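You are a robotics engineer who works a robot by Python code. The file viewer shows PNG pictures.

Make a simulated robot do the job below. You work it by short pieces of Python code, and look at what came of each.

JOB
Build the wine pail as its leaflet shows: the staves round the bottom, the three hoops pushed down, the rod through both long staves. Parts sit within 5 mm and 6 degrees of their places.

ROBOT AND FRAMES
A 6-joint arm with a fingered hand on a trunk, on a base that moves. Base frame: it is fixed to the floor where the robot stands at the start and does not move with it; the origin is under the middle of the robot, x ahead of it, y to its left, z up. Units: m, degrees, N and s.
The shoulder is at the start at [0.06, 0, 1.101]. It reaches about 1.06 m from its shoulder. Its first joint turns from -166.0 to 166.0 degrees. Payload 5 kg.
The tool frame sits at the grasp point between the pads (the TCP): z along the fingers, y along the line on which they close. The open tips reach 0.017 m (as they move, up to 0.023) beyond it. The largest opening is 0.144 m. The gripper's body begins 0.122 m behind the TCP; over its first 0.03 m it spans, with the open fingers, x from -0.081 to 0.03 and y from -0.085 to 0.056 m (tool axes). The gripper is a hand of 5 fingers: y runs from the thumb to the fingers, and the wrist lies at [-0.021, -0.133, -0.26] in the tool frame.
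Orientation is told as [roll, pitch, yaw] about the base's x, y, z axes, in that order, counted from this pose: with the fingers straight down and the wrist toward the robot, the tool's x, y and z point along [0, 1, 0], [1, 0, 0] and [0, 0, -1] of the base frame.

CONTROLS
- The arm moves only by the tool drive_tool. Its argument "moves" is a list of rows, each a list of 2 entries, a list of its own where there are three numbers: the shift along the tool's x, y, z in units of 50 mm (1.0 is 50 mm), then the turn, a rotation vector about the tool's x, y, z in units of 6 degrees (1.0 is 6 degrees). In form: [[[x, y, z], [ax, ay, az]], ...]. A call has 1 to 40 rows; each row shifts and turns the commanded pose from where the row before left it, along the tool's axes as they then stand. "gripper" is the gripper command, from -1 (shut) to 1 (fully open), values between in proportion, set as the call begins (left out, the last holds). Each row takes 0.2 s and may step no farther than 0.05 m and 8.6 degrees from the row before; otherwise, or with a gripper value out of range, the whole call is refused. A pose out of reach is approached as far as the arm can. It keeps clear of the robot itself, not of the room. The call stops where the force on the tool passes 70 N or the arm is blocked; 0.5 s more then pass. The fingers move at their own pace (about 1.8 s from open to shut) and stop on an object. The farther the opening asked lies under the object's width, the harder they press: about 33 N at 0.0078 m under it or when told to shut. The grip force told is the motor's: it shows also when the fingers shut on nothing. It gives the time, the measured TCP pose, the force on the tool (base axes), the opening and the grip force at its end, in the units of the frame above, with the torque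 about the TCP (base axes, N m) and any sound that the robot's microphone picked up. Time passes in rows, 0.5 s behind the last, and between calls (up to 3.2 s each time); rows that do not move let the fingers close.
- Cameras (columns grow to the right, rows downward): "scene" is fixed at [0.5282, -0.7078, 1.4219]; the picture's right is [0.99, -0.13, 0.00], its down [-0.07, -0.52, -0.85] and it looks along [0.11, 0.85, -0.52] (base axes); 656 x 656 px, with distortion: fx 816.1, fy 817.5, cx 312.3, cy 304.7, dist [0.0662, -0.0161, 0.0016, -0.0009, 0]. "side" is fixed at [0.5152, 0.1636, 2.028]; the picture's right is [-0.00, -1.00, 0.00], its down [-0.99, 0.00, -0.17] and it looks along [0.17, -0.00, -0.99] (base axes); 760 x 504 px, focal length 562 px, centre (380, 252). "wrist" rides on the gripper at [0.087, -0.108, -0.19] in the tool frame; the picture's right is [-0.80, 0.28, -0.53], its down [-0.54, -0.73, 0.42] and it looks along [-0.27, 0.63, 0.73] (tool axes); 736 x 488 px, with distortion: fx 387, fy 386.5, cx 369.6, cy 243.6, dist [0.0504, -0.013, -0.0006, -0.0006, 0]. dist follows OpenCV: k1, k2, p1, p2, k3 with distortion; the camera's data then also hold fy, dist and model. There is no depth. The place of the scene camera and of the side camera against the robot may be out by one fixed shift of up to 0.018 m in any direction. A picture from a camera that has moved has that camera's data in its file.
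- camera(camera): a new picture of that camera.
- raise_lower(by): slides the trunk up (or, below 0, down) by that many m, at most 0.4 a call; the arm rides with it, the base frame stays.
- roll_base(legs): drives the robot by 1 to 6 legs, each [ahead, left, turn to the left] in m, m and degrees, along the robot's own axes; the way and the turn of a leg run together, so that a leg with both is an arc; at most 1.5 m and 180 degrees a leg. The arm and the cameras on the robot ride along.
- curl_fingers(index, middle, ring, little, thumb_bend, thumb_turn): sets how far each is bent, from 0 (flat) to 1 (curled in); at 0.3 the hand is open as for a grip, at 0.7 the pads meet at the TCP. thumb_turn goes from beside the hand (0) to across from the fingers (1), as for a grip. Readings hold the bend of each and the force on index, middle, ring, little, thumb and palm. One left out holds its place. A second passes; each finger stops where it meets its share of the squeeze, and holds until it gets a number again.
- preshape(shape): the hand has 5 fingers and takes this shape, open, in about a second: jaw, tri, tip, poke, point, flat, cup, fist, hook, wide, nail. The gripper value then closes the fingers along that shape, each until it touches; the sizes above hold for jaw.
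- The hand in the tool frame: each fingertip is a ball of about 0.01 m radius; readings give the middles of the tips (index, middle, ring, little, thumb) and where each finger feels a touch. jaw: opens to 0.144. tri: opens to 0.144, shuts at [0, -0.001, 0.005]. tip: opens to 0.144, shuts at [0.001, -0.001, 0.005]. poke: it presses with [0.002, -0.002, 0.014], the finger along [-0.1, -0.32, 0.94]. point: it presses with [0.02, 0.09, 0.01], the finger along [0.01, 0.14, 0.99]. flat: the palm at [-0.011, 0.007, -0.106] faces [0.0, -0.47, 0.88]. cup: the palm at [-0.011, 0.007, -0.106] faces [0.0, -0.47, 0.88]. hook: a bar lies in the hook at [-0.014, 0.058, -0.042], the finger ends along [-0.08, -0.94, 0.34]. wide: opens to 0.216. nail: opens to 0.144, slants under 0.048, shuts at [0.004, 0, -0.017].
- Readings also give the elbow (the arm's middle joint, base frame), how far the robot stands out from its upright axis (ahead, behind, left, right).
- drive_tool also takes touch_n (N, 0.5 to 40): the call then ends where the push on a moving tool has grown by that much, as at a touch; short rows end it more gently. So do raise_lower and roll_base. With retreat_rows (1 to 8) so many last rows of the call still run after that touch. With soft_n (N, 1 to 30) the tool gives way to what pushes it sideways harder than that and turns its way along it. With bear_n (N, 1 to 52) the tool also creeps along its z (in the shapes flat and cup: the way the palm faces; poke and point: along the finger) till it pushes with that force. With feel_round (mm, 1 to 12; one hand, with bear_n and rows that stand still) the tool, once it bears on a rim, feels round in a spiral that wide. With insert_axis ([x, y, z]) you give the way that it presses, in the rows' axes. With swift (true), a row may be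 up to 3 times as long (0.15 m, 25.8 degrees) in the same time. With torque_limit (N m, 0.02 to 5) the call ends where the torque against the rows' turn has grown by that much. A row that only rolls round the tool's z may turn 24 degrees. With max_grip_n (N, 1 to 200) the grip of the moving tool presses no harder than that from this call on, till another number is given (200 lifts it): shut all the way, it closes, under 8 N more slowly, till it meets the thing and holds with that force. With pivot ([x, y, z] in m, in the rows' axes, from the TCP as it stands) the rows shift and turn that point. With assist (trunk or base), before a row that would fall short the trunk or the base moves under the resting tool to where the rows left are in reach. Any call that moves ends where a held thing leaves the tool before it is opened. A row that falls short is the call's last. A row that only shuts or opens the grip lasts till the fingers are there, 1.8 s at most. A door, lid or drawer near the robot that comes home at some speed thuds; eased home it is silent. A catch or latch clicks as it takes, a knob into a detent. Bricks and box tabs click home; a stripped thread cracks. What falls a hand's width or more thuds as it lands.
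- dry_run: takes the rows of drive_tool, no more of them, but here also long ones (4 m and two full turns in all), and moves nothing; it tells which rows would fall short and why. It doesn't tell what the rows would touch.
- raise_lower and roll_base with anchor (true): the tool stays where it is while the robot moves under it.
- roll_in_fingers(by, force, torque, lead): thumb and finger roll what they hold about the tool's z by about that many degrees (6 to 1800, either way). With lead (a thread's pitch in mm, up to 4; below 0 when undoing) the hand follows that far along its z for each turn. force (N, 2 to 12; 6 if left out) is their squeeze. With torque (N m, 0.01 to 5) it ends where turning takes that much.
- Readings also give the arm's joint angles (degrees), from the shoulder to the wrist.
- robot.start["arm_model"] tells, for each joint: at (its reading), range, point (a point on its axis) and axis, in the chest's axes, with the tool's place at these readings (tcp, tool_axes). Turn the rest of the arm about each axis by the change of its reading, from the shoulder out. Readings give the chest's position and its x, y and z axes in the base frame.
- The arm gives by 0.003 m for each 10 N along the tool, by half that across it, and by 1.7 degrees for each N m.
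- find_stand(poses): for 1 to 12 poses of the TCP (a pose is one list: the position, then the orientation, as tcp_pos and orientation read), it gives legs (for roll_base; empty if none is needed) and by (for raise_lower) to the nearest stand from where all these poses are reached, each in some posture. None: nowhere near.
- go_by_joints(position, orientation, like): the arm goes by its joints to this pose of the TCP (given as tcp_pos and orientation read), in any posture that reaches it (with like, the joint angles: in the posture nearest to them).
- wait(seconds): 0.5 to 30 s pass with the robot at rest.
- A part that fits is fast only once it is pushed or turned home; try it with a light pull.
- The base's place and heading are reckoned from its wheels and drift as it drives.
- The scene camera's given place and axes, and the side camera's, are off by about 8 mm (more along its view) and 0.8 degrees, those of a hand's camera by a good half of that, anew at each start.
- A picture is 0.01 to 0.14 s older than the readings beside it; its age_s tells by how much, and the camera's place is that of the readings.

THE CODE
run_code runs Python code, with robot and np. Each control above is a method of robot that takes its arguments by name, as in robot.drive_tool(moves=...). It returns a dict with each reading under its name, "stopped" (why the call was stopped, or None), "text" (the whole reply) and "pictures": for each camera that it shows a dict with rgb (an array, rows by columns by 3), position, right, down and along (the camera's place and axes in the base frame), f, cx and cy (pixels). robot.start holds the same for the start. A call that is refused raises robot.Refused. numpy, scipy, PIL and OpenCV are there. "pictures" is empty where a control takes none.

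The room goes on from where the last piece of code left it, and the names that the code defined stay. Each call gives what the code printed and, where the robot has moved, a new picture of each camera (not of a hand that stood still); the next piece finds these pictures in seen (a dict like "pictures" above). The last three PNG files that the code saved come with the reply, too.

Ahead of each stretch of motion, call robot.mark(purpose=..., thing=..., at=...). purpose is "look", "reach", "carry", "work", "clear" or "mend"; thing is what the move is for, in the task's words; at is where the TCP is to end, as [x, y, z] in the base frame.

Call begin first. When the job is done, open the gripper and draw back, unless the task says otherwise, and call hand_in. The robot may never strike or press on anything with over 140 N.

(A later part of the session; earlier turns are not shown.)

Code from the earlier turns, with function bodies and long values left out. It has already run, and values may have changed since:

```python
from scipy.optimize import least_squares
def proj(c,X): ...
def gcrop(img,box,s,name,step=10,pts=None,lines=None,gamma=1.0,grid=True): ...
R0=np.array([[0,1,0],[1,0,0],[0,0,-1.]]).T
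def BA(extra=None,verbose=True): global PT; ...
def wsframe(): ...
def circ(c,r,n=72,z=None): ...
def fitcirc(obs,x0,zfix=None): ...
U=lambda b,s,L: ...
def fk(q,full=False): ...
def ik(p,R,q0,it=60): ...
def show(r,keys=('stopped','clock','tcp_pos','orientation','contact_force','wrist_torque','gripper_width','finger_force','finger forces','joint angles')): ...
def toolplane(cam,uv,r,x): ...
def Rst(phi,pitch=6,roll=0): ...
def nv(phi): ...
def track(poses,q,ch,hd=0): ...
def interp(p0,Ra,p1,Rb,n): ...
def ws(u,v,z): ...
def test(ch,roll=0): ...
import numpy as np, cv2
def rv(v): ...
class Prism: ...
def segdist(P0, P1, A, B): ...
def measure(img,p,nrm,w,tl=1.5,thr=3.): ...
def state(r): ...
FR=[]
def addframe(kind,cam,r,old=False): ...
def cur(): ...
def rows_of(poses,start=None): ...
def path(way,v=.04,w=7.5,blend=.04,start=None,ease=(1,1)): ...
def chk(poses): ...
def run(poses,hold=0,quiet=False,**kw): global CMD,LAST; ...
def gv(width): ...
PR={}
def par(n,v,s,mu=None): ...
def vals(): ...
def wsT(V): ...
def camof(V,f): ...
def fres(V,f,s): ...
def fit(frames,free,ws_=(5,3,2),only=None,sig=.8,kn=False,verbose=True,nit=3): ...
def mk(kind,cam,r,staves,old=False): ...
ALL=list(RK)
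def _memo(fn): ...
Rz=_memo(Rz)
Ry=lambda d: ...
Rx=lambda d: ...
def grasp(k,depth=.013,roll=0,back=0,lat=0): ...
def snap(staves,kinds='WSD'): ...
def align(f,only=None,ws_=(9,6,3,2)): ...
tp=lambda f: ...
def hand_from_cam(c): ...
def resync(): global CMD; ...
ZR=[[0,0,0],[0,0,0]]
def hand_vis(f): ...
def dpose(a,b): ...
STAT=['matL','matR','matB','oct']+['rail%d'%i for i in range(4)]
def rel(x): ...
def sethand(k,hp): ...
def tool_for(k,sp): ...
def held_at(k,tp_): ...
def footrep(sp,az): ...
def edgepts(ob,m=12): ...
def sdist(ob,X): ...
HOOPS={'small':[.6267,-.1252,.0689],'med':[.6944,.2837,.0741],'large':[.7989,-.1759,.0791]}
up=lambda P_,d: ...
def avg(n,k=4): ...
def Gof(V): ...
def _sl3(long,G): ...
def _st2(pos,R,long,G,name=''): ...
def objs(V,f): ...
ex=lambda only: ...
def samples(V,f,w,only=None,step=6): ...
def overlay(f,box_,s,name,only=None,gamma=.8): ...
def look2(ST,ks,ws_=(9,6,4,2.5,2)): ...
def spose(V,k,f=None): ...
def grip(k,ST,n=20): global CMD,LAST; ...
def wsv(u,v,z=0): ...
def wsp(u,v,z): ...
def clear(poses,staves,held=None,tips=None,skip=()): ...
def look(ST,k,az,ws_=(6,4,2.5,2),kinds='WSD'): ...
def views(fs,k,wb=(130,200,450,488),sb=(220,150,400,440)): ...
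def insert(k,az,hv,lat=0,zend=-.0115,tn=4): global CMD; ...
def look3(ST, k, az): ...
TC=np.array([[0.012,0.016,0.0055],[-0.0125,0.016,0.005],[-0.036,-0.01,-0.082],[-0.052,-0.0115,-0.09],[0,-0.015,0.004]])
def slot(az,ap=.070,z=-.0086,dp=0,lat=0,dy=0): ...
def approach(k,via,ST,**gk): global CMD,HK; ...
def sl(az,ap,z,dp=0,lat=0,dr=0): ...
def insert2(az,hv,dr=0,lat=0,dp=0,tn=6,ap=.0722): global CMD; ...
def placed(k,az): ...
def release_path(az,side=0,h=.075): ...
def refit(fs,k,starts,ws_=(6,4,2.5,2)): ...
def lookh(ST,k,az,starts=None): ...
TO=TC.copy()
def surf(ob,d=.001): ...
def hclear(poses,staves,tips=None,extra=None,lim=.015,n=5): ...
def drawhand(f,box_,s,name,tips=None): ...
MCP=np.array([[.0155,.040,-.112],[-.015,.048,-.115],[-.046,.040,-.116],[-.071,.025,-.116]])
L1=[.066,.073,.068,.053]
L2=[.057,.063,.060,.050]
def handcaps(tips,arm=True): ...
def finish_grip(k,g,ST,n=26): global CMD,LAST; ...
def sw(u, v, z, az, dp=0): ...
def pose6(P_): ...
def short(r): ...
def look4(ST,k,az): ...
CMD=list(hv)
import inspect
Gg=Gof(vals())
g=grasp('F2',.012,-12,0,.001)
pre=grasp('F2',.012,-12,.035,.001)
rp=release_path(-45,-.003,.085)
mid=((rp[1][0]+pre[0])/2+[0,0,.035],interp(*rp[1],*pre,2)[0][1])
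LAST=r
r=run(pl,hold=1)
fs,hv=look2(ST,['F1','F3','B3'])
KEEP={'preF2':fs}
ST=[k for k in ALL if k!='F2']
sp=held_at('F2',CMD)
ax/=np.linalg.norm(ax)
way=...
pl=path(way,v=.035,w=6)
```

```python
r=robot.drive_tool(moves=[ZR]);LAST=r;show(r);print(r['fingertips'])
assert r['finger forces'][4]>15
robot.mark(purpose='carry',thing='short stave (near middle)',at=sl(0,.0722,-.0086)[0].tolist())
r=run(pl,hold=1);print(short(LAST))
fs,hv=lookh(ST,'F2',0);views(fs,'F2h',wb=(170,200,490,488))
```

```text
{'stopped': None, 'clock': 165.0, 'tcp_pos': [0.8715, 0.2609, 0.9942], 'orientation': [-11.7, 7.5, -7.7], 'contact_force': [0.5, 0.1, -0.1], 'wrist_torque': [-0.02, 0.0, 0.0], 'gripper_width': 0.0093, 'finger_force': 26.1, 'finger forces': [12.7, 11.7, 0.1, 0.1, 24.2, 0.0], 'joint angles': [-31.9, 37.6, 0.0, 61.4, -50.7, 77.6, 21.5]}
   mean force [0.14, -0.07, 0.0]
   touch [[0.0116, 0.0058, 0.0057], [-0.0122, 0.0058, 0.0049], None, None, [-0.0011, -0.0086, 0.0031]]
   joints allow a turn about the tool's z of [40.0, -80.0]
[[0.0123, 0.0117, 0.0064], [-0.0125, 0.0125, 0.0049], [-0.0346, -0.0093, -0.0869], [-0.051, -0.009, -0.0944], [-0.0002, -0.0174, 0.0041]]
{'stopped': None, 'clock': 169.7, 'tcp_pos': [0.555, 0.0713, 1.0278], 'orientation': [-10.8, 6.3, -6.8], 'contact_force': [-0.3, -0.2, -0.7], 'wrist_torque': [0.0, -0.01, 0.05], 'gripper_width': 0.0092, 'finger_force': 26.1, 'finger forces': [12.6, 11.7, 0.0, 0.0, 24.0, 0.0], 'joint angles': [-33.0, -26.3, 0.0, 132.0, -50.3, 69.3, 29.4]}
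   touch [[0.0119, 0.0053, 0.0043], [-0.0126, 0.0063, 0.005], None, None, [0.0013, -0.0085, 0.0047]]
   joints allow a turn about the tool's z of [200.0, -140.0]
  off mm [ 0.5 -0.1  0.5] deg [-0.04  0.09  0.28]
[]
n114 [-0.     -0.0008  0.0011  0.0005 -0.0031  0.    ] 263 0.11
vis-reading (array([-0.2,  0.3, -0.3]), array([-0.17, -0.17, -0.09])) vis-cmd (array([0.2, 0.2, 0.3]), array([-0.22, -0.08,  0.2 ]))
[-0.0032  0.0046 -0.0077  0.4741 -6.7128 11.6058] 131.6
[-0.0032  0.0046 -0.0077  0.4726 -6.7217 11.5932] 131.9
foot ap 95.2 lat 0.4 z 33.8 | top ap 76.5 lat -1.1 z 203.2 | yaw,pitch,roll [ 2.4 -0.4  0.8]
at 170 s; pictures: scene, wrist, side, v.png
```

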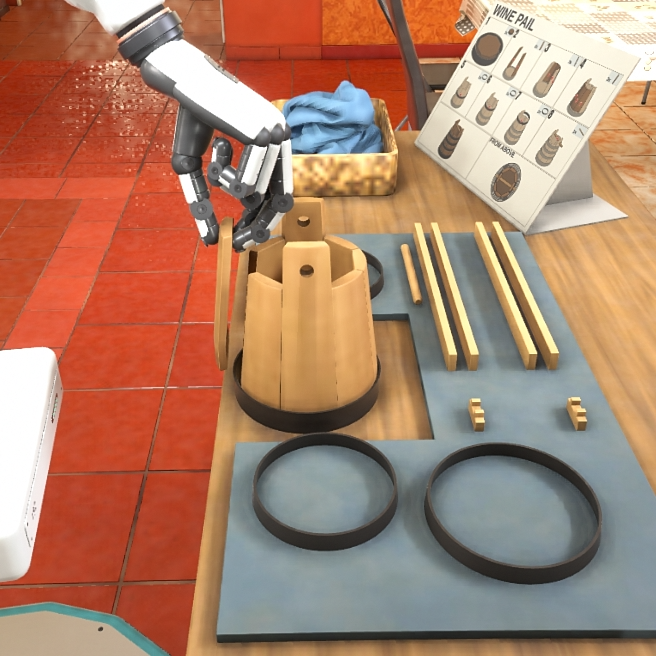

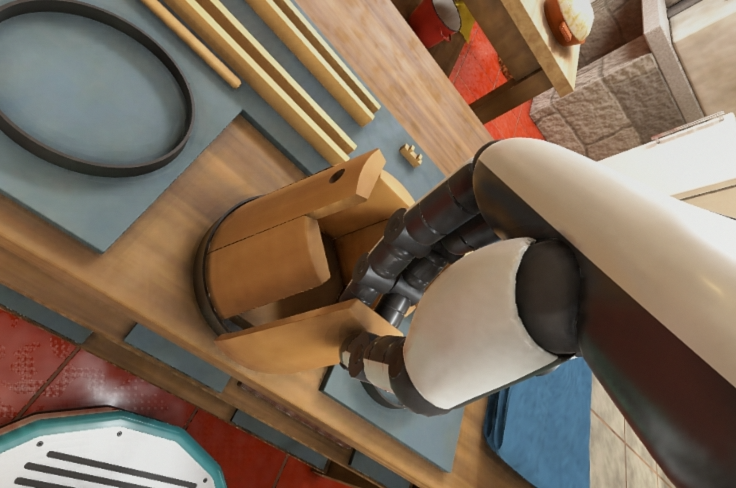

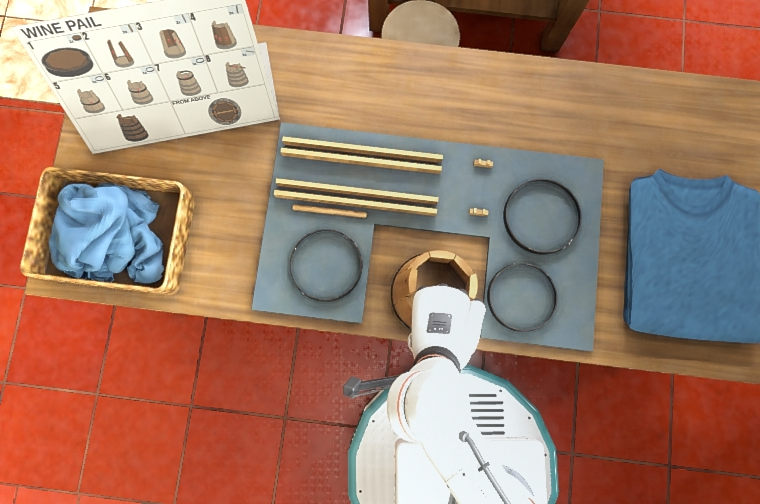

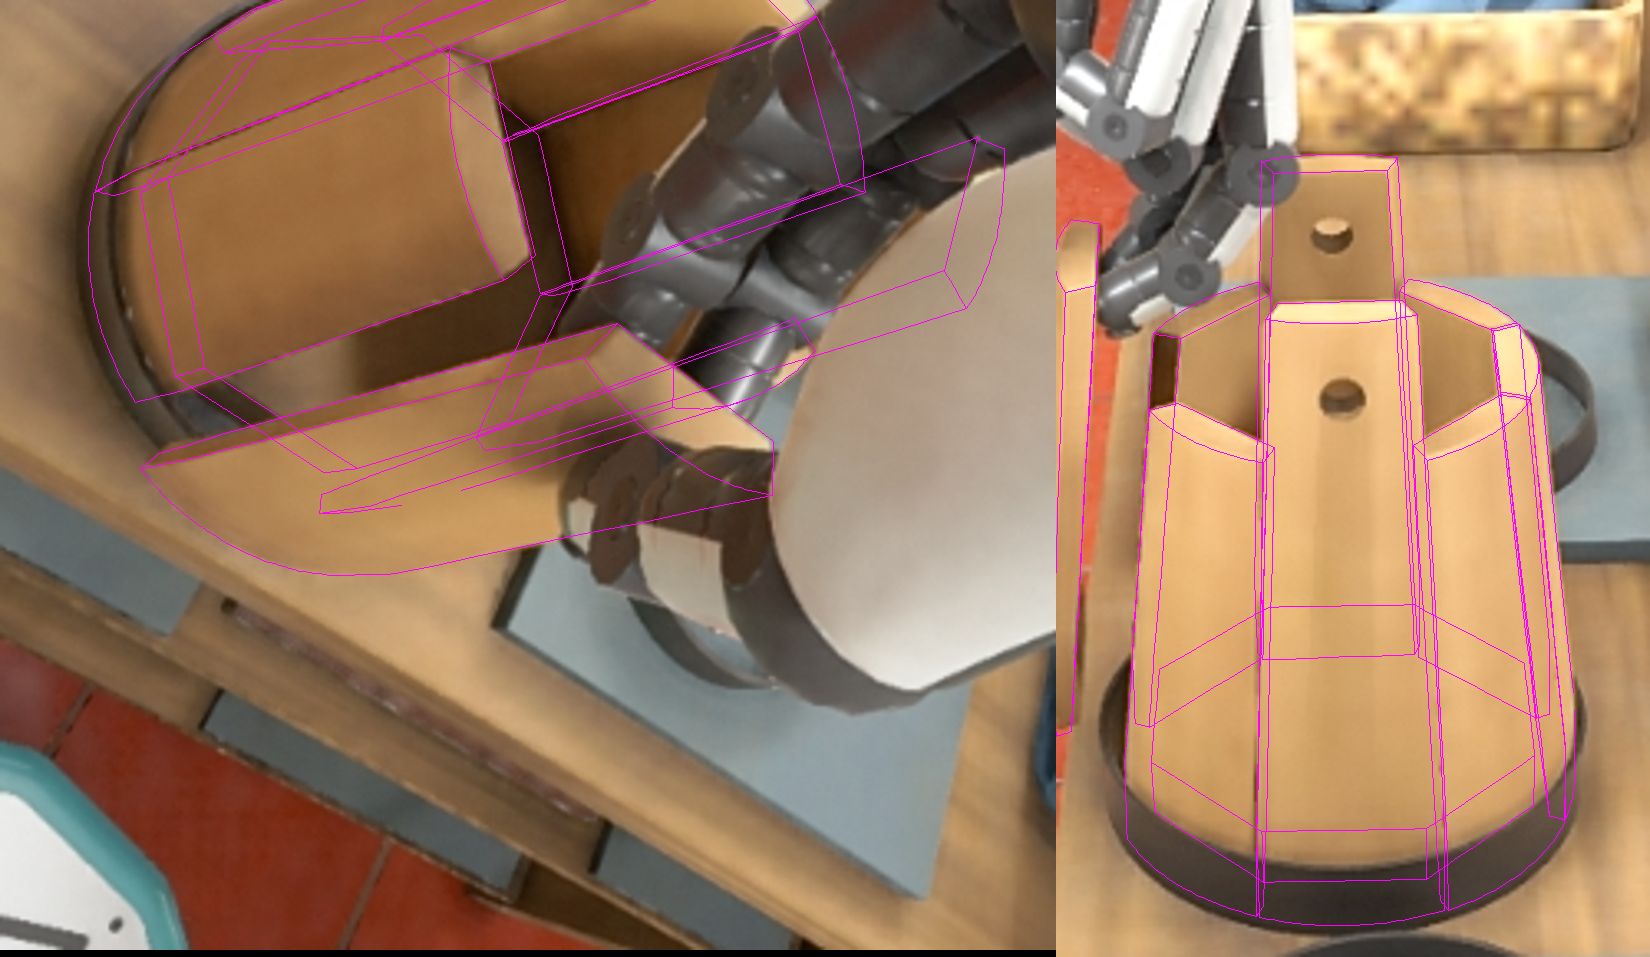

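```python
KEEP['hovF2']=fs
CMD=list(hv)
e1=sl(0,.0712,.024,-.4,.0002);e0=sl(0,.080,.030,-.3,.0002)
e3=sl(0,.0722,-.0086,0,.0002)
clear([hv,e0,e1],ST,'F2');clear([e1,e3],ST,'F2');hclear([hv,e0,e1,e3],ST)
pl=path([e0,e1],v=.006,w=1.5,blend=.01)
r=run(pl,touch_n=5)
fs,hv=look4(ST,'F2',0);views(fs,'F2h',wb=(170,200,490,488))
```

```text
clear: [(('F2', 'F1'), -0.1, 1, ''), (('F2', 'F3'), 0.7, 1, ''), (('F2', 'F1_f'), 0.8, 1, ''), (('F2', 'F3_f'), 1.4, 1, ''), (('F2', 'oct'), 5.1, 1, ''), (('hand', 'F1'), 6.2, 1, 'f0'), (('hand', 'B3'), 8.7, 1, 'f0'), (('hand', 'F3'), 12.6, 1, 'f1'), (('hand', 'B1'), 19.0, 1, 'f2')]
clear: [(('F2', 'F1'), -0.1, 0, ''), (('F2', 'F3'), 0.5, 0, ''), (('hand', 'F1'), 0.7, 0, 'f0'), (('F2', 'F1_f'), 0.8, 0, ''), (('F2', 'F3_f'), 1.3, 0, ''), (('hand', 'F3'), 1.7, 0, 'f1'), (('F2', 'oct'), 2.3, 0, ''), (('hand', 'B1'), 2.9, 0, 'f2'), (('hand', 'B3'), 4.0, 0, 'f0')]
  hand: [('F1', 'f0', 1.9, 2.4), ('F3', 'f1', 2.5, 2.6), ('B1', 'f2', 5.5, 3.0), ('B3', 'f0', 7.1, 3.0), ('B1', 'f3', 7.5, 3.0)]
{'stopped': None, 'clock': 171.4, 'tcp_pos': [0.5798, 0.0678, 1.0196], 'orientation': [-11.6, 6.0, -8.5], 'contact_force': [0.0, -0.2, -2.0], 'wrist_torque': [-0.06, 0.04, 0.01], 'gripper_width': 0.0085, 'finger_force': 26.2, 'finger forces': [11.8, 12.5, 0.0, 0.0, 24.6, 0.1], 'joint angles': [-30.8, -21.8, 0.0, 130.1, -50.7, 66.7, 31.2]}
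   touch [[0.0116, 0.0045, 0.0049], [-0.0126, 0.0067, 0.0051], None, None, [0.0009, -0.0086, 0.0042]]
   joints allow a turn about the tool's z of [200.0, -140.0]
  off mm [ 1.3 -0.4  1.9] deg [ 0.1  -0.1   0.18]
n117 [-0.002   0.0004  0.0015 -0.0018 -0.0017  0.0012] 277 0.12
vis-cmd (array([ 0.3, -0. ,  0.4]), array([ 0.06, -0.04,  0.16]))
if unslipped: foot ap 70.8 lat -1.4 z 24.4 | top ap 52.2 lat -1.3 z 193.9 | yaw,pitch,roll [ 0.9 -0.4  0.1]
at 171 s; pictures: scene, wrist, side, v.png
```

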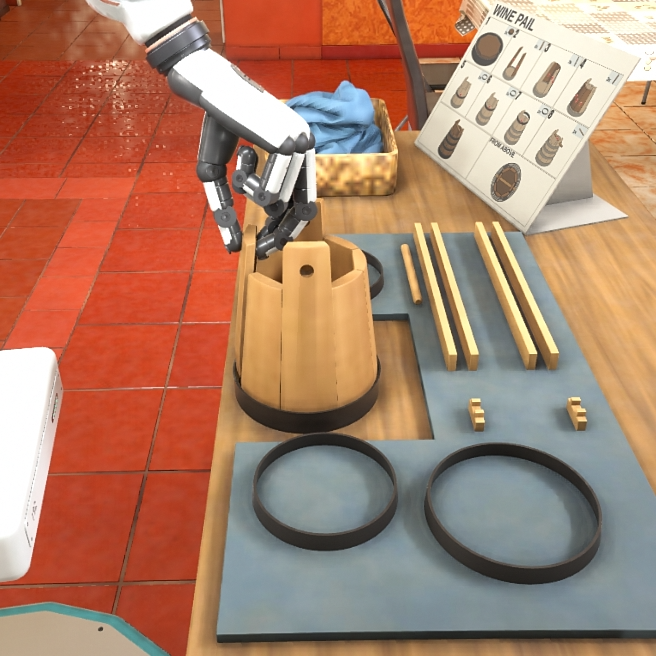

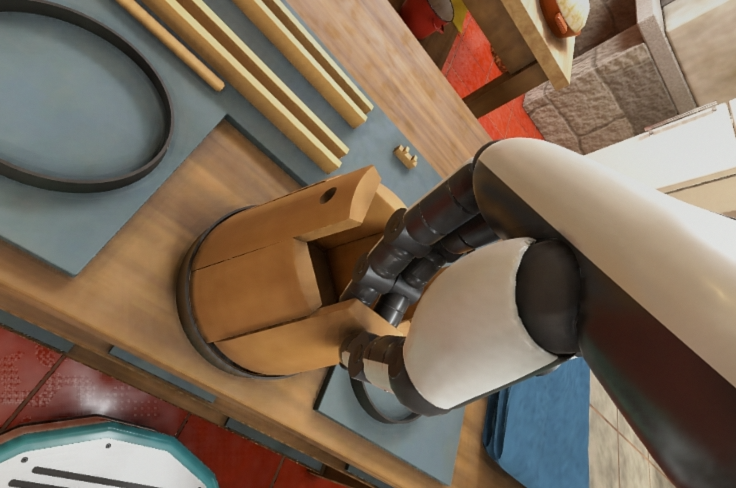

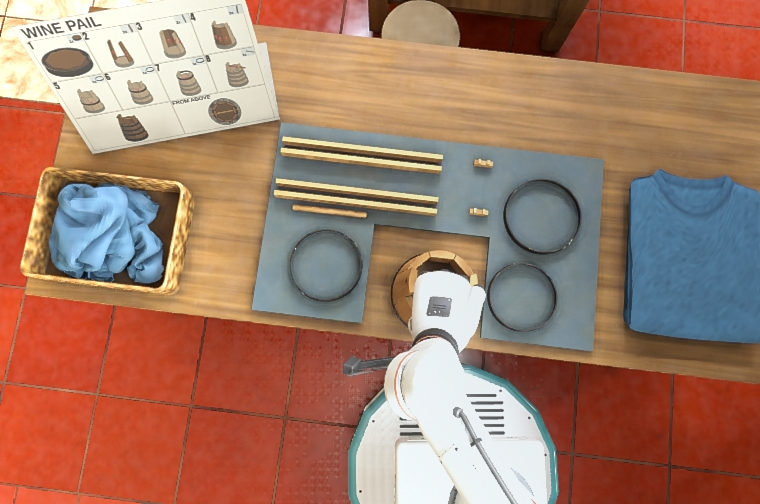

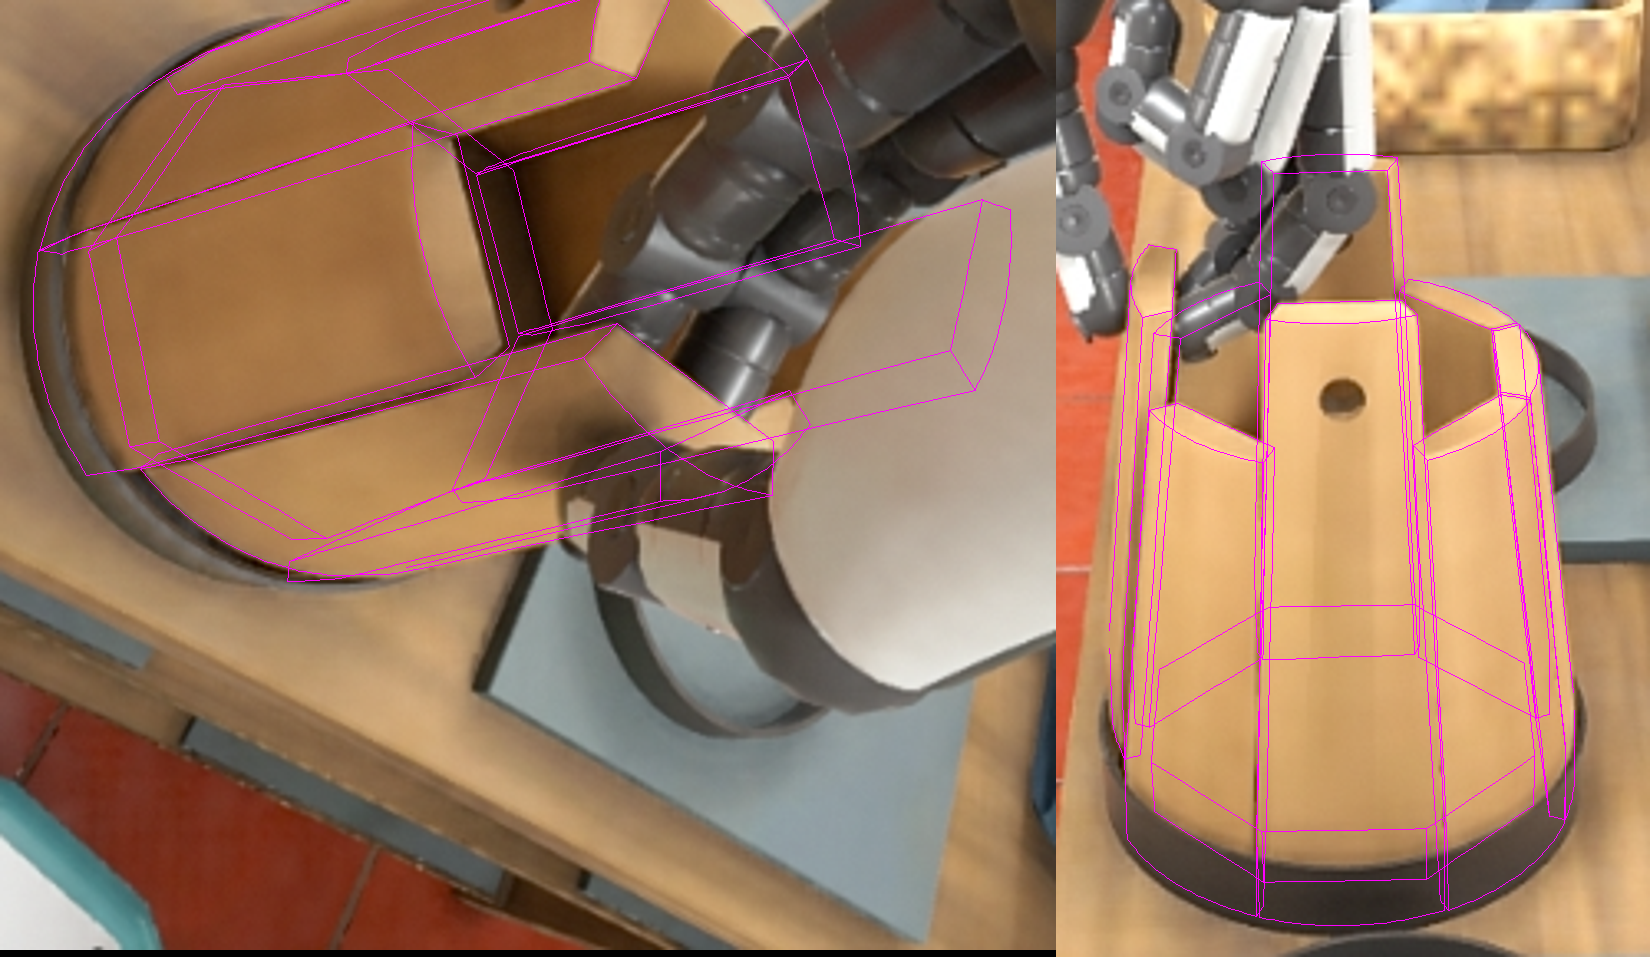

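```python
CMD=list(hv)
e2=sl(0,.0716,.010,-.3,0);e3=sl(0,.0722,-.0112,0,0)
pl=path([e2],v=.005,ease=(1,0))+path([e3],v=.005,start=e2,ease=(0,1))
r=run(pl,touch_n=8)
fs,hv=look4(ST,'F2',0);views(fs,'F2h',wb=(150,200,470,488))
```

```text
{'stopped': None, 'clock': 173.7, 'tcp_pos': [0.5798, 0.0673, 0.9844], 'orientation': [-11.7, 6.7, -9.1], 'contact_force': [0.7, -0.2, 4.5], 'wrist_torque': [-0.01, 0.0, 0.0], 'gripper_width': 0.0086, 'finger_force': 25.5, 'finger forces': [12.2, 12.3, 0.0, 0.1, 24.8, 0.0], 'joint angles': [-30.7, -19.5, 0.0, 133.1, -51.0, 62.0, 36.2]}
   touch [[0.0122, 0.0046, 0.0052], [-0.0108, 0.0064, 0.0047], None, None, [0.0, -0.0098, 0.0042]]
   joints allow a turn about the tool's z of [190.0, -150.0]
  off mm [ 1.2 -0.7  2. ] deg [ 0.06  0.21 -0.41]
n120 [-0.0009  0.0003  0.0006  0.0007 -0.0035  0.0017] 260 0.12
vis-cmd (array([ 0.6, -0.1,  2. ]), array([-0.13,  0.03, -0.33]))
if unslipped: foot ap 71.6 lat -2.1 z -9.2 | top ap 51.7 lat -1.5 z 160.1 | yaw,pitch,roll [ 0.4  0.  -0.1]
at 174 s; pictures: scene, wrist, side, v.png
```

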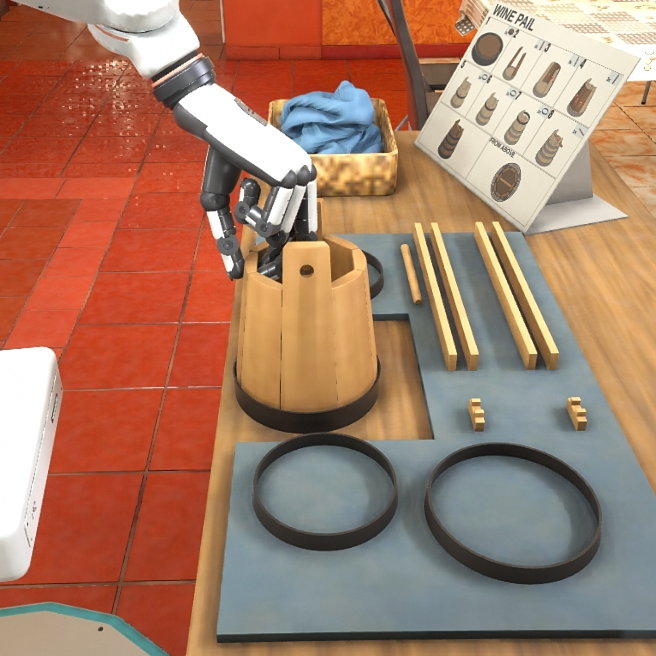

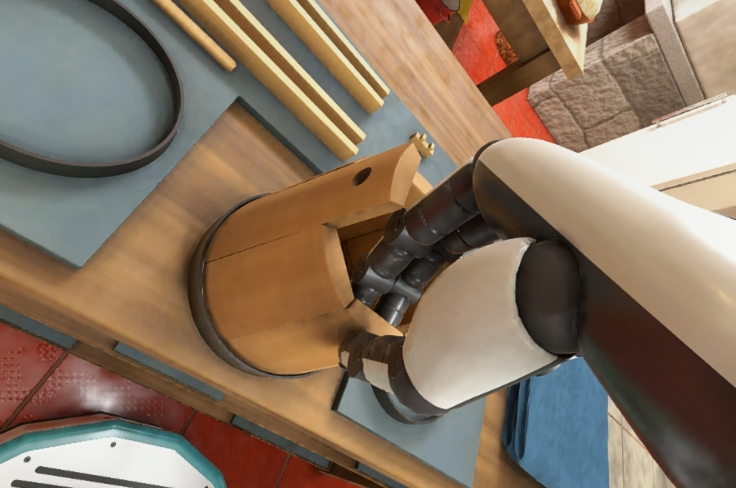

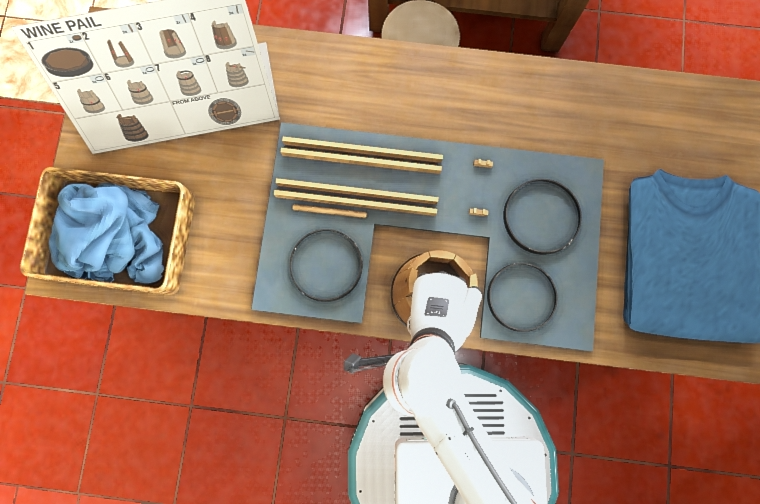

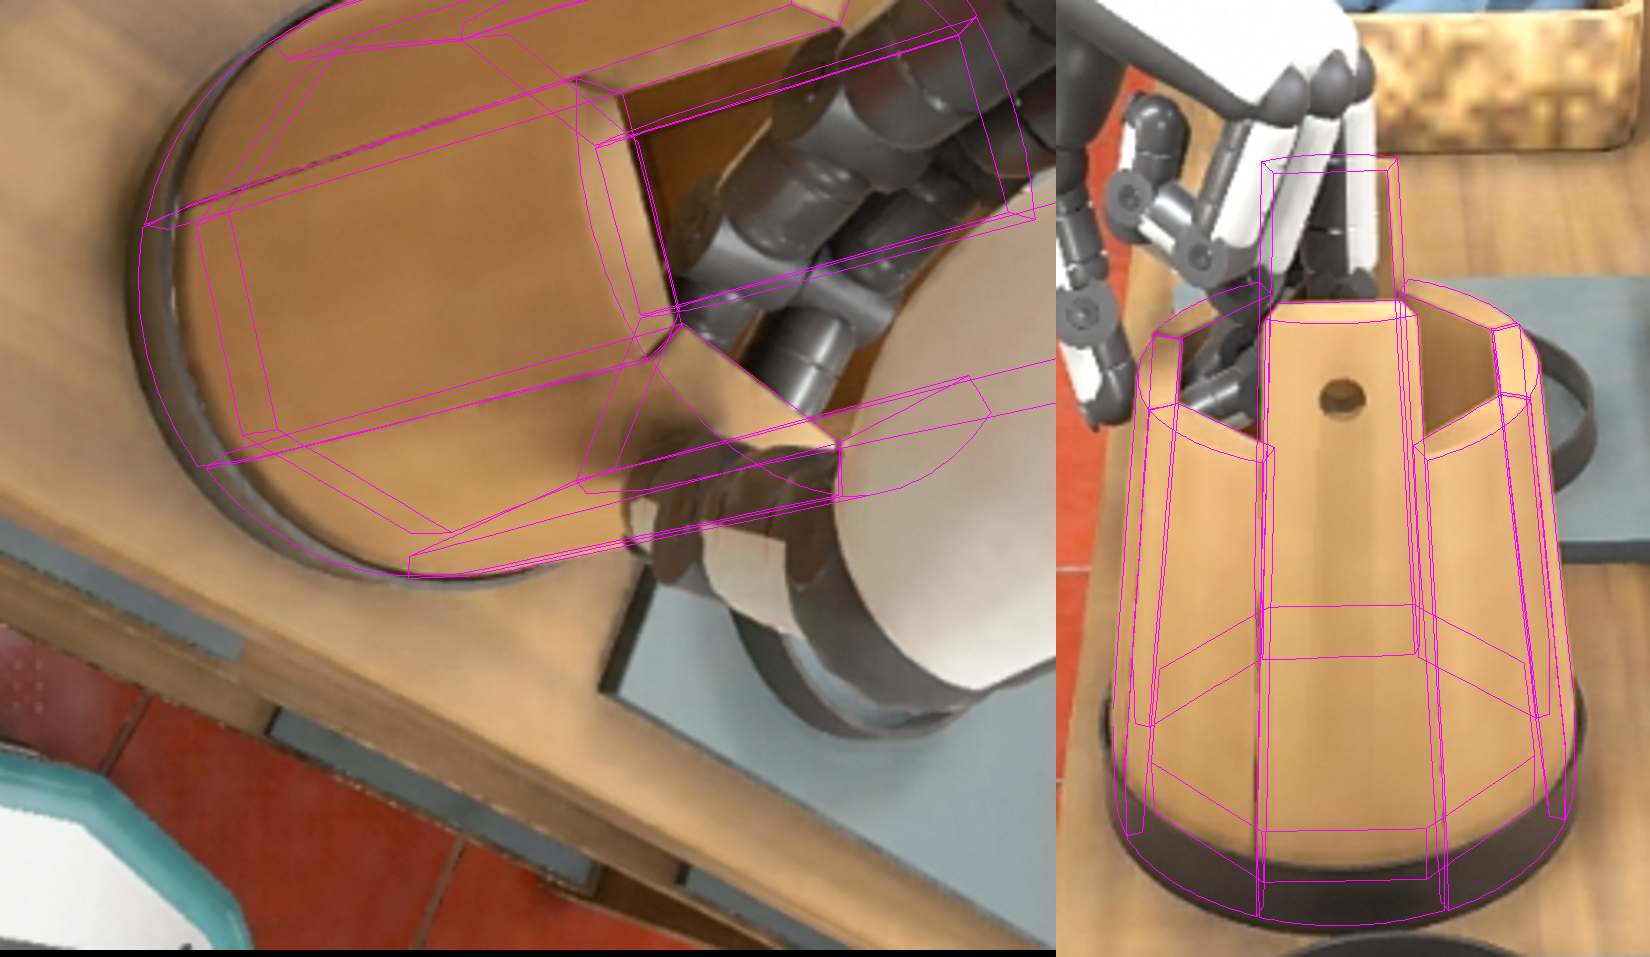

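```python
KEEP['seatF2']=fs
print(Gof(vals()));print(HOOPS);print(MCP,L1,L2)
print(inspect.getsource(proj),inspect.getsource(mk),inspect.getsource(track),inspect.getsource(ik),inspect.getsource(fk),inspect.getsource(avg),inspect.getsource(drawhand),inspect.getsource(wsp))
print(fs['W'].keys());print(robot.start['arm_model'])
print({k:PR[k][0] for k in PR if k in('oct','pan','ws','G') or k.startswith('cal')}, STAT)
```

```text
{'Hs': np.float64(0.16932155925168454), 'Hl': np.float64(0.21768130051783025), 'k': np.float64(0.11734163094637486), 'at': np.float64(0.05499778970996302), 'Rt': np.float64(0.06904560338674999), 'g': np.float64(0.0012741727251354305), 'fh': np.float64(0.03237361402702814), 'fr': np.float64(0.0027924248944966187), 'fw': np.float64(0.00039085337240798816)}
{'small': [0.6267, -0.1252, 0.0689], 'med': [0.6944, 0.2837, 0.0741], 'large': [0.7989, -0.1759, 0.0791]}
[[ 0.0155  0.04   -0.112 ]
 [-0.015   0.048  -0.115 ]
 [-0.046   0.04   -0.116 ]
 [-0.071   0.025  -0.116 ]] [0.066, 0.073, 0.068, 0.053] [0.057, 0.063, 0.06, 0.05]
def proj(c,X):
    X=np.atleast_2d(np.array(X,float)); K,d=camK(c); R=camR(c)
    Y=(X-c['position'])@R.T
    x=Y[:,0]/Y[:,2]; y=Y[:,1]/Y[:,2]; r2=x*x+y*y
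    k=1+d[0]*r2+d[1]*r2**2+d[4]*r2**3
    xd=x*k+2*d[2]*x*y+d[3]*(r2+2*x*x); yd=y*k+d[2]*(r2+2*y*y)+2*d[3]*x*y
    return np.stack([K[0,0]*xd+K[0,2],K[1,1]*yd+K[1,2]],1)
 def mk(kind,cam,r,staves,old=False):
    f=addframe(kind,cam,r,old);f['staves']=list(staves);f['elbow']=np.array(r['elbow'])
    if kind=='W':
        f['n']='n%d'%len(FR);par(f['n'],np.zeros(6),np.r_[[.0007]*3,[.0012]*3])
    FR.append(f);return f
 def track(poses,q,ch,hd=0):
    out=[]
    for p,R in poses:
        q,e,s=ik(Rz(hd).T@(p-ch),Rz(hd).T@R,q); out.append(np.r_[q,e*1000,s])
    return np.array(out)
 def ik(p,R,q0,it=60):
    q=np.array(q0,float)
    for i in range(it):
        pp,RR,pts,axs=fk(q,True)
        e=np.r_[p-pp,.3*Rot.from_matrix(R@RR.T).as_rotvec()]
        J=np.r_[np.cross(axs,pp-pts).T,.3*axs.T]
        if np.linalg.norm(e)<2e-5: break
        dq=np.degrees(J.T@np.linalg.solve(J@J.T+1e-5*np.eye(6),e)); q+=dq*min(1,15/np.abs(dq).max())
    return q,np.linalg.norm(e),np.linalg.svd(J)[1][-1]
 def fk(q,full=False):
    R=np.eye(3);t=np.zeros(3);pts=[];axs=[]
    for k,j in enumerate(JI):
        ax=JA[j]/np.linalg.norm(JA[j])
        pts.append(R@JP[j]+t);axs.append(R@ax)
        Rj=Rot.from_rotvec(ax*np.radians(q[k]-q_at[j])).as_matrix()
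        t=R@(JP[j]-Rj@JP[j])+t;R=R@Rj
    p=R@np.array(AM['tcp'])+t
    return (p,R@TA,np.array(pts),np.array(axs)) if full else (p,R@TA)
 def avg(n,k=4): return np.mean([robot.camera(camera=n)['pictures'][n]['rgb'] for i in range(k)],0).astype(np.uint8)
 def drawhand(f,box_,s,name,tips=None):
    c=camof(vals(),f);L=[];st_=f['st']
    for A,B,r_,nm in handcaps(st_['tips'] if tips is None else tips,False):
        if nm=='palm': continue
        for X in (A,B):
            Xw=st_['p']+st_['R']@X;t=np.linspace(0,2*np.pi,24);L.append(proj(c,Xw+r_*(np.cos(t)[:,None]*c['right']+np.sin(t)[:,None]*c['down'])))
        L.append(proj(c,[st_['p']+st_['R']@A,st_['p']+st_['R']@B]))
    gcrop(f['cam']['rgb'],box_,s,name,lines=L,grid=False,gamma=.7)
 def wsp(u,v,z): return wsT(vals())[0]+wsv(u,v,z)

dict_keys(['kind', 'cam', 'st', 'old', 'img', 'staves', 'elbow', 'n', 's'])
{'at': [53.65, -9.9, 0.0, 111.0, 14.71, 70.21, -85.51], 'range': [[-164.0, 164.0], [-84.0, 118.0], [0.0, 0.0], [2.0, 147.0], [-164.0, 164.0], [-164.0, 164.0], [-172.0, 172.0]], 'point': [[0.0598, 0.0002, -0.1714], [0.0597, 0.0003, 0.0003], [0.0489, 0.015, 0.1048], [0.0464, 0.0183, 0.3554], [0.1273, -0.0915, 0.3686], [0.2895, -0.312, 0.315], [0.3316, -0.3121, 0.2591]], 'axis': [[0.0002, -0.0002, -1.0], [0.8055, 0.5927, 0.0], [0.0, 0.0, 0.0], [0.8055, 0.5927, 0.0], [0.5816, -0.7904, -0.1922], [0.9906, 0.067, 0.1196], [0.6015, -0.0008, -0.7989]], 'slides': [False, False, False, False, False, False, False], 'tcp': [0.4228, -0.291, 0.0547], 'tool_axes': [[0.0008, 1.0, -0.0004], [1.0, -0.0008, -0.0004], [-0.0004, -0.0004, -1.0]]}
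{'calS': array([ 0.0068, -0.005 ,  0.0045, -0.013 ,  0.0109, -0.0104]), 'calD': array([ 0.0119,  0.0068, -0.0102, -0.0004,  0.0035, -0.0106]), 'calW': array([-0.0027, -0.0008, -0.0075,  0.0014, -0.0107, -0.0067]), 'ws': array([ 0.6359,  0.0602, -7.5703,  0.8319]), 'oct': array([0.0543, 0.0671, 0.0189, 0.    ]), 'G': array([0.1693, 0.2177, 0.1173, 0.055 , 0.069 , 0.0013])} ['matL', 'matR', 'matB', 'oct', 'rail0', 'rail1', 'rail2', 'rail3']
at 174 s; pictures: none, as the robot has not moved
```

```python
from scipy.ndimage import map_coordinates
def hoop_edges(x,cam,Rm=np.eye(3),n=72):
    # x: cx,cy,zbottom,Rto,wall,h,dR ; returns pts, sign(+1: hoop lies radially inside of edge)
    c=np.array(x[:3]);Rto,t,h,dR=x[3:7];a=np.linspace(0,2*np.pi,n,endpoint=False);e=np.c_[np.cos(a),np.sin(a),0*a]@Rm.T;z=Rm[:,2]
    N=e+z*dR/h;N/=np.linalg.norm(N,axis=1)[:,None];V=cam['position']-(c+e*Rto+z*h/2);V/=np.linalg.norm(V,axis=1)[:,None];d=(N*V).sum(1);T=np.cross(z,e)
    return [(c+e*Rto+z*h,d<-.08,e,T),(c+e*(Rto+dR),d>.08,e,T),(c+e*(Rto-t)+z*h,d>.08,-e,T),(c+e*(Rto-t+dR),d<-.08,-e,T)]
def hoop_obs(x,cam,img,w=3,Rm=np.eye(3),bg='mat',n=72):
    g=img.astype(float);out=[]
    for j,(P,m,e,T) in enumerate(hoop_edges(x,cam,Rm,n)):
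        uv=proj(cam,P);tt=proj(cam,P+T*.001)-uv;nn=np.c_[tt[:,1],-tt[:,0]];nn/=np.linalg.norm(nn,axis=1)[:,None]
        nn*=np.sign(((proj(cam,P+e*.001)-uv)*nn).sum(1))[:,None];s=np.arange(-w-1.5,w+1.51,.25)
        for i in np.where(m)[0]:
            if not(8<uv[i,0]<img.shape[1]-8 and 8<uv[i,1]<img.shape[0]-8) or (P[i]-cam['position'])@cam['along']<.03: continue
            q=uv[i]+s[:,None]*nn[i];pr=np.stack([map_coordinates(g[...,k],[q[:,1],q[:,0]],order=1) for k in range(3)],1);L=pr.mean(1)
            gr=L[4:]-L[:-4];k=gr.argmax()
            if gr[k]<7 or k<2 or k>len(gr)-3: continue
            o=pr[min(k+10,len(s)-1)]
            if bg=='mat' and not(o[2]>o[0]*.98): continue
            ww=np.clip(gr[max(k-4,0):k+5]-gr[k]*.4,0,None);sk=(s[2:-2][max(k-4,0):k+5]*ww).sum()/ww.sum()
            out.append((j,i,*(uv[i]+sk*nn[i]),*nn[i]))
    return np.array(out).reshape(-1,6)
def hoop_res(x,cam,ob,Rm=np.eye(3),n=72):
    E=np.array([e[0] for e in hoop_edges(x,cam,Rm,n)]);P=E[ob[:,0].astype(int),ob[:,1].astype(int)]
    return ((proj(cam,P)-ob[:,2:4])*ob[:,4:6]).sum(1)
V=vals();FRS=[KEEP[k][c] for k in KEEP for c in 'WSD']
Wfr=[f for f in FR if f['kind']=='W' and not f['old'] and np.abs(PR[f['n']][0]).sum()>0][-14:]
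zm=V['ws'][3];HP={}
for nm,(cx,cy,rm) in HOOPS.items():
    x=np.array([cx+.002,cy-.002,zm,rm+.00125,.0025,.018,.002]);fr=Wfr+[KEEP['preF2']['S'],KEEP['preF2']['D'],KEEP['hovF2']['D']]
    for w in (6,3,2):
        OB=[(camof(V,f),hoop_obs(x,camof(V,f),f['cam']['rgb'],w),f['kind']) for f in fr];OB=[o for o in OB if len(o[1])>25]
        def rs(y):
            xx=np.r_[y[:2],zm,y[2:6]]
            return np.concatenate([(hoop_res(xx,c,o)+y[6])*(1 if k!='W' else .6) for c,o,k in OB]+[[(y[3]-.0025)/.0005,y[6]/.2]])
        s=least_squares(rs,np.r_[x[:2],x[3:],0],loss='cauchy',f_scale=.4,x_scale=[.001]*6+[1]);x=np.r_[s.x[:2],zm,s.x[2:6]]
    HP[nm]=x;print(nm,(x*1000).round(1),s.x[6].round(2),[(k,len(o),np.median(np.abs(hoop_res(x,c,o))).round(2)) for c,o,k in OB], 'uv',((x[:3]-wsp(0,0,0))@wsT(V)[1]).round(4))
f=KEEP['preF2']['S'];c=camof(V,f)
L=[proj(c,np.r_[e[0],e[0][:1]]) for nm in HP for e in hoop_edges(HP[nm],c)]
gcrop(f['cam']['rgb'],(240,420,620,600),4,'h.png',lines=L,grid=False,gamma=.6)
```

```text
small [ 627.4 -128.1  831.9   71.7    3.9   17.     1.2] -0.8 [('W', 89, np.float64(1.08)), ('W', 84, np.float64(1.11)), ('W', 68, np.float64(1.03)), ('W', 81, np.float64(1.1)), ('W', 28, np.float64(0.77)), ('W', 29, np.float64(0.83)), ('S', 105, np.float64(0.51)), ('D', 115, np.float64(0.79)), ('D', 113, np.float64(0.82))] uv [ 0.0163 -0.1878  0.    ]
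med [699.7 283.  831.9  76.1   2.5  17.2   1.3] -0.17 [('W', 52, np.float64(0.24)), ('W', 43, np.float64(0.28)), ('W', 40, np.float64(0.37)), ('W', 56, np.float64(0.27)), ('W', 54, np.float64(0.23)), ('W', 41, np.float64(0.19)), ('W', 30, np.float64(0.15)), ('S', 29, np.float64(0.24)), ('D', 50, np.float64(0.32)), ('D', 95, np.float64(0.26))] uv [0.0339 0.2292 0.    ]
large [ 800.3 -180.6  831.9   81.6    4.    17.3    1.6] -0.72 [('W', 81, np.float64(0.65)), ('W', 78, np.float64(0.58)), ('W', 67, np.float64(0.68)), ('W', 87, np.float64(0.77)), ('W', 116, np.float64(0.79)), ('W', 101, np.float64(0.77)), ('W', 43, np.float64(0.68)), ('W', 43, np.float64(0.64)), ('W', 38, np.float64(0.66)), ('S', 113, np.float64(0.61)), ('D', 122, np.float64(0.77)), ('D', 121, np.float64(0.77))] uv [ 0.1946 -0.2171  0.    ]
at 174 s; pictures: h.png
```

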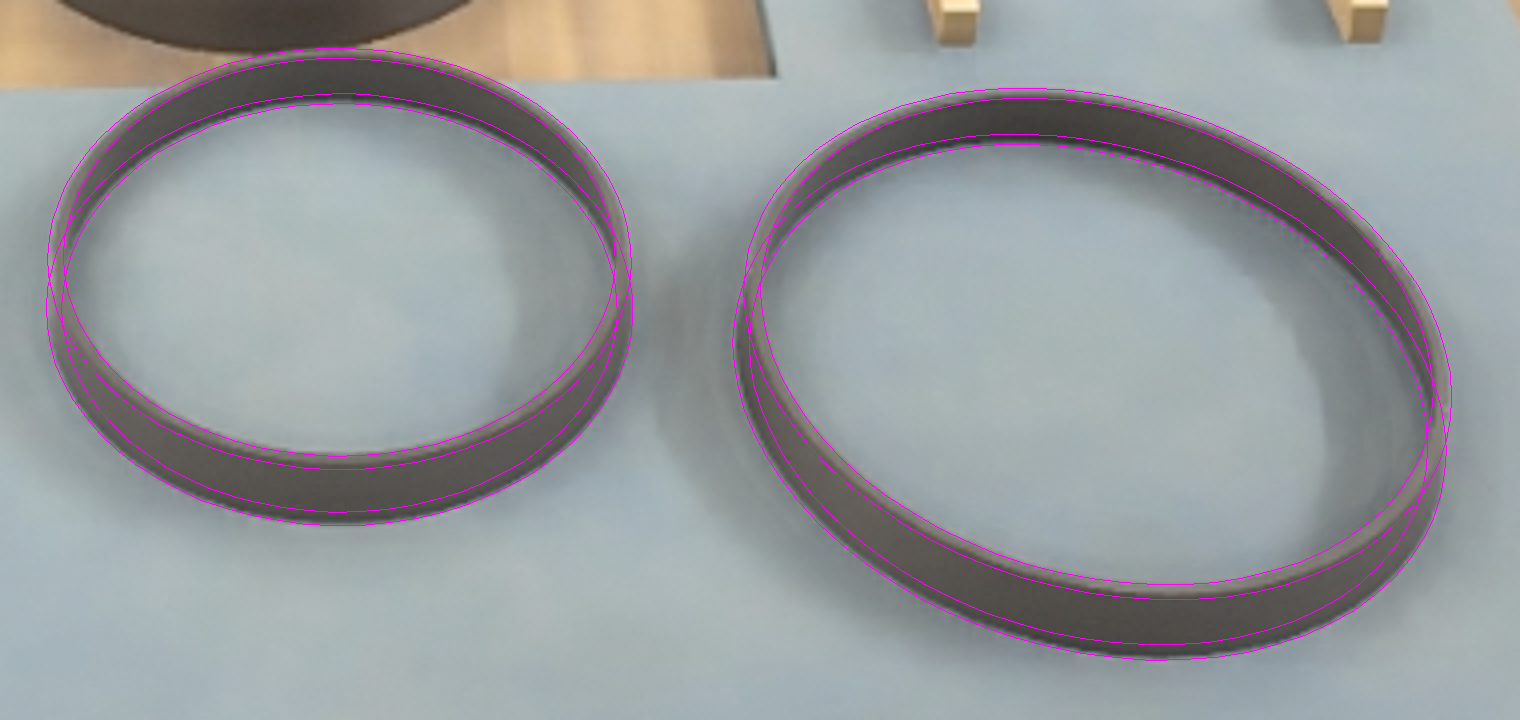

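```python
placed('F2',0);ST=list(ALL)
for nm,ro in (('small',.0713),('med',.0763),('large',.0811)): HP[nm][3:]=[ro,.003,.017,.0018]
def wide_tips(w):
    y=w/2+.0105;dz=-max(y-.082,0)*.45
    return np.array([[.009,y,.005+dz],[-.016,y,.006+dz],[-.039,y+.001,0+dz],[-.061,y-.002,-.027+dz],[0,-y,.003+dz]])
def hgrip(c,yaw,th,d,tips):
    # c: point on hoop axis at the height of the fingertip centres
    a=tips[0]-tips[4];a/=np.linalg.norm(a);m=(tips[0]+tips[4])/2
    zt=np.array([0,0,1.])-a*a[2];zt/=np.linalg.norm(zt);B=np.c_[np.cross(a,zt),a,zt]   # pinch frame in tool
    Rw=Rz(float(vals()['ws'][2]+yaw))@R0;x0=Rw[:,0]
    R=Rw@Ry(-th)@B.T
    return np.array(c)+x0*d-R@m,R
P=hgrip(wsp(0,0,.05),90,60,0,wide_tips(.165));print(P[1].round(2))
from scipy.spatial import cKDTree
O=objs(vals(),dict(staves=ALL));PT=np.vstack([surf(O[k]) for k in ALL]);TP=cKDTree(PT)
def hpts(tips):
    caps=handcaps(tips);return np.array([A+(B-A)*t for A,B,r_,nm in caps for t in np.linspace(0,1,12)]),np.repeat([c[2] for c in caps],12),np.repeat([c[3] for c in caps],12)
def pclear(P,tips):
    Hl,Hr,Hn=hpts(tips);X=P[0]+Hl@P[1].T;d=TP.query(X)[0]-Hr;keep=np.min([np.linalg.norm(Hl-tips[i],axis=1) for i in (0,4)],0)>.025
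    d[~keep]=1;j=d.argmin();return d[j]*1e3,str(Hn[j])
def mclear(P,tips):
    Hl,Hr,Hn=hpts(tips);X=P[0]+Hl@P[1].T;d=X[:,2]-zm-Hr;return {str(n):round(d[Hn==n].min()*1e3) for n in ('f0','th','cam','palm','wrist')}
tp=wide_tips(.164)
for th in (45,50,55,60,65):
    print(th,mclear(hgrip(wsp(0,0,.0125),90,th,0,tp),tp))
    for d in (0,.01,.02):
        row=[]
        for yaw in (90,112,125,135,145,157):
            zs=[z for z in np.arange(.02,.17,.004) if pclear(hgrip(wsp(0,0,z),yaw,th,d,tp),tp)[0]<3]
            z=max(zs) if zs else 0;row.append((round(z*1e3),pclear(hgrip(wsp(0,0,z),yaw,th,d,tp),tp)[1]))
        print('  d',d,row)
```

```text
[[-0.49  0.15  0.86]
 [ 0.11  0.99 -0.1 ]
 [-0.86  0.05 -0.5 ]]
45 {'f0': 3, 'th': 2, 'cam': 59, 'palm': 72, 'wrist': 99}
  d 0 [(132, 'f0'), (132, 'f0'), (132, 'f0'), (136, 'f0'), (136, 'f0'), (136, 'f0')]
  d 0.01 [(128, 'f3'), (128, 'f3'), (120, 'f3'), (100, 'f0'), (100, 'f0'), (100, 'f0')]
  d 0.02 [(128, 'f3'), (128, 'f3'), (84, 'f3'), (84, 'f3'), (84, 'f3'), (84, 'f3')]
50 {'f0': 3, 'th': 2, 'cam': 41, 'palm': 64, 'wrist': 90}
  d 0 [(132, 'f0'), (132, 'f0'), (132, 'f0'), (132, 'f0'), (132, 'f0'), (136, 'f0')]
  d 0.01 [(128, 'f3'), (128, 'f3'), (92, 'f0'), (96, 'f0'), (96, 'f0'), (96, 'f0')]
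  d 0.02 [(124, 'f3'), (92, 'f3'), (84, 'f3'), (84, 'f3'), (84, 'f3'), (88, 'palm')]
55 {'f0': 3, 'th': 2, 'cam': 24, 'palm': 55, 'wrist': 80}
  d 0 [(128, 'f3'), (128, 'f3'), (128, 'f0'), (128, 'f0'), (128, 'f0'), (132, 'f0')]
  d 0.01 [(124, 'f3'), (112, 'f3'), (92, 'f0'), (92, 'f0'), (92, 'f0'), (92, 'palm')]
  d 0.02 [(124, 'f3'), (80, 'f3'), (80, 'f3'), (80, 'f3'), (84, 'f3'), (84, 'f3')]
60 {'f0': 3, 'th': 2, 'cam': 6, 'palm': 46, 'wrist': 69}
  d 0 [(128, 'f3'), (124, 'f3'), (124, 'f0'), (124, 'f0'), (124, 'f0'), (128, 'f0')]
  d 0.01 [(124, 'f3'), (88, 'f0'), (88, 'f0'), (88, 'f0'), (88, 'f0'), (92, 'f0')]
  d 0.02 [(104, 'f3'), (80, 'f3'), (80, 'f3'), (80, 'f3'), (80, 'f3'), (80, 'f3')]
65 {'f0': 3, 'th': 2, 'cam': -12, 'palm': 37, 'wrist': 57}
  d 0 [(128, 'f3'), (120, 'f0'), (120, 'f0'), (124, 'f0'), (124, 'f0'), (124, 'f0')]
  d 0.01 [(120, 'f3'), (84, 'f0'), (88, 'f0'), (88, 'f0'), (88, 'f0'), (88, 'f0')]
  d 0.02 [(72, 'f3'), (76, 'f3'), (76, 'f3'), (76, 'f3'), (76, 'f3'), (76, 'f3')]
at 174 s; pictures: none, as the robot has not moved
```

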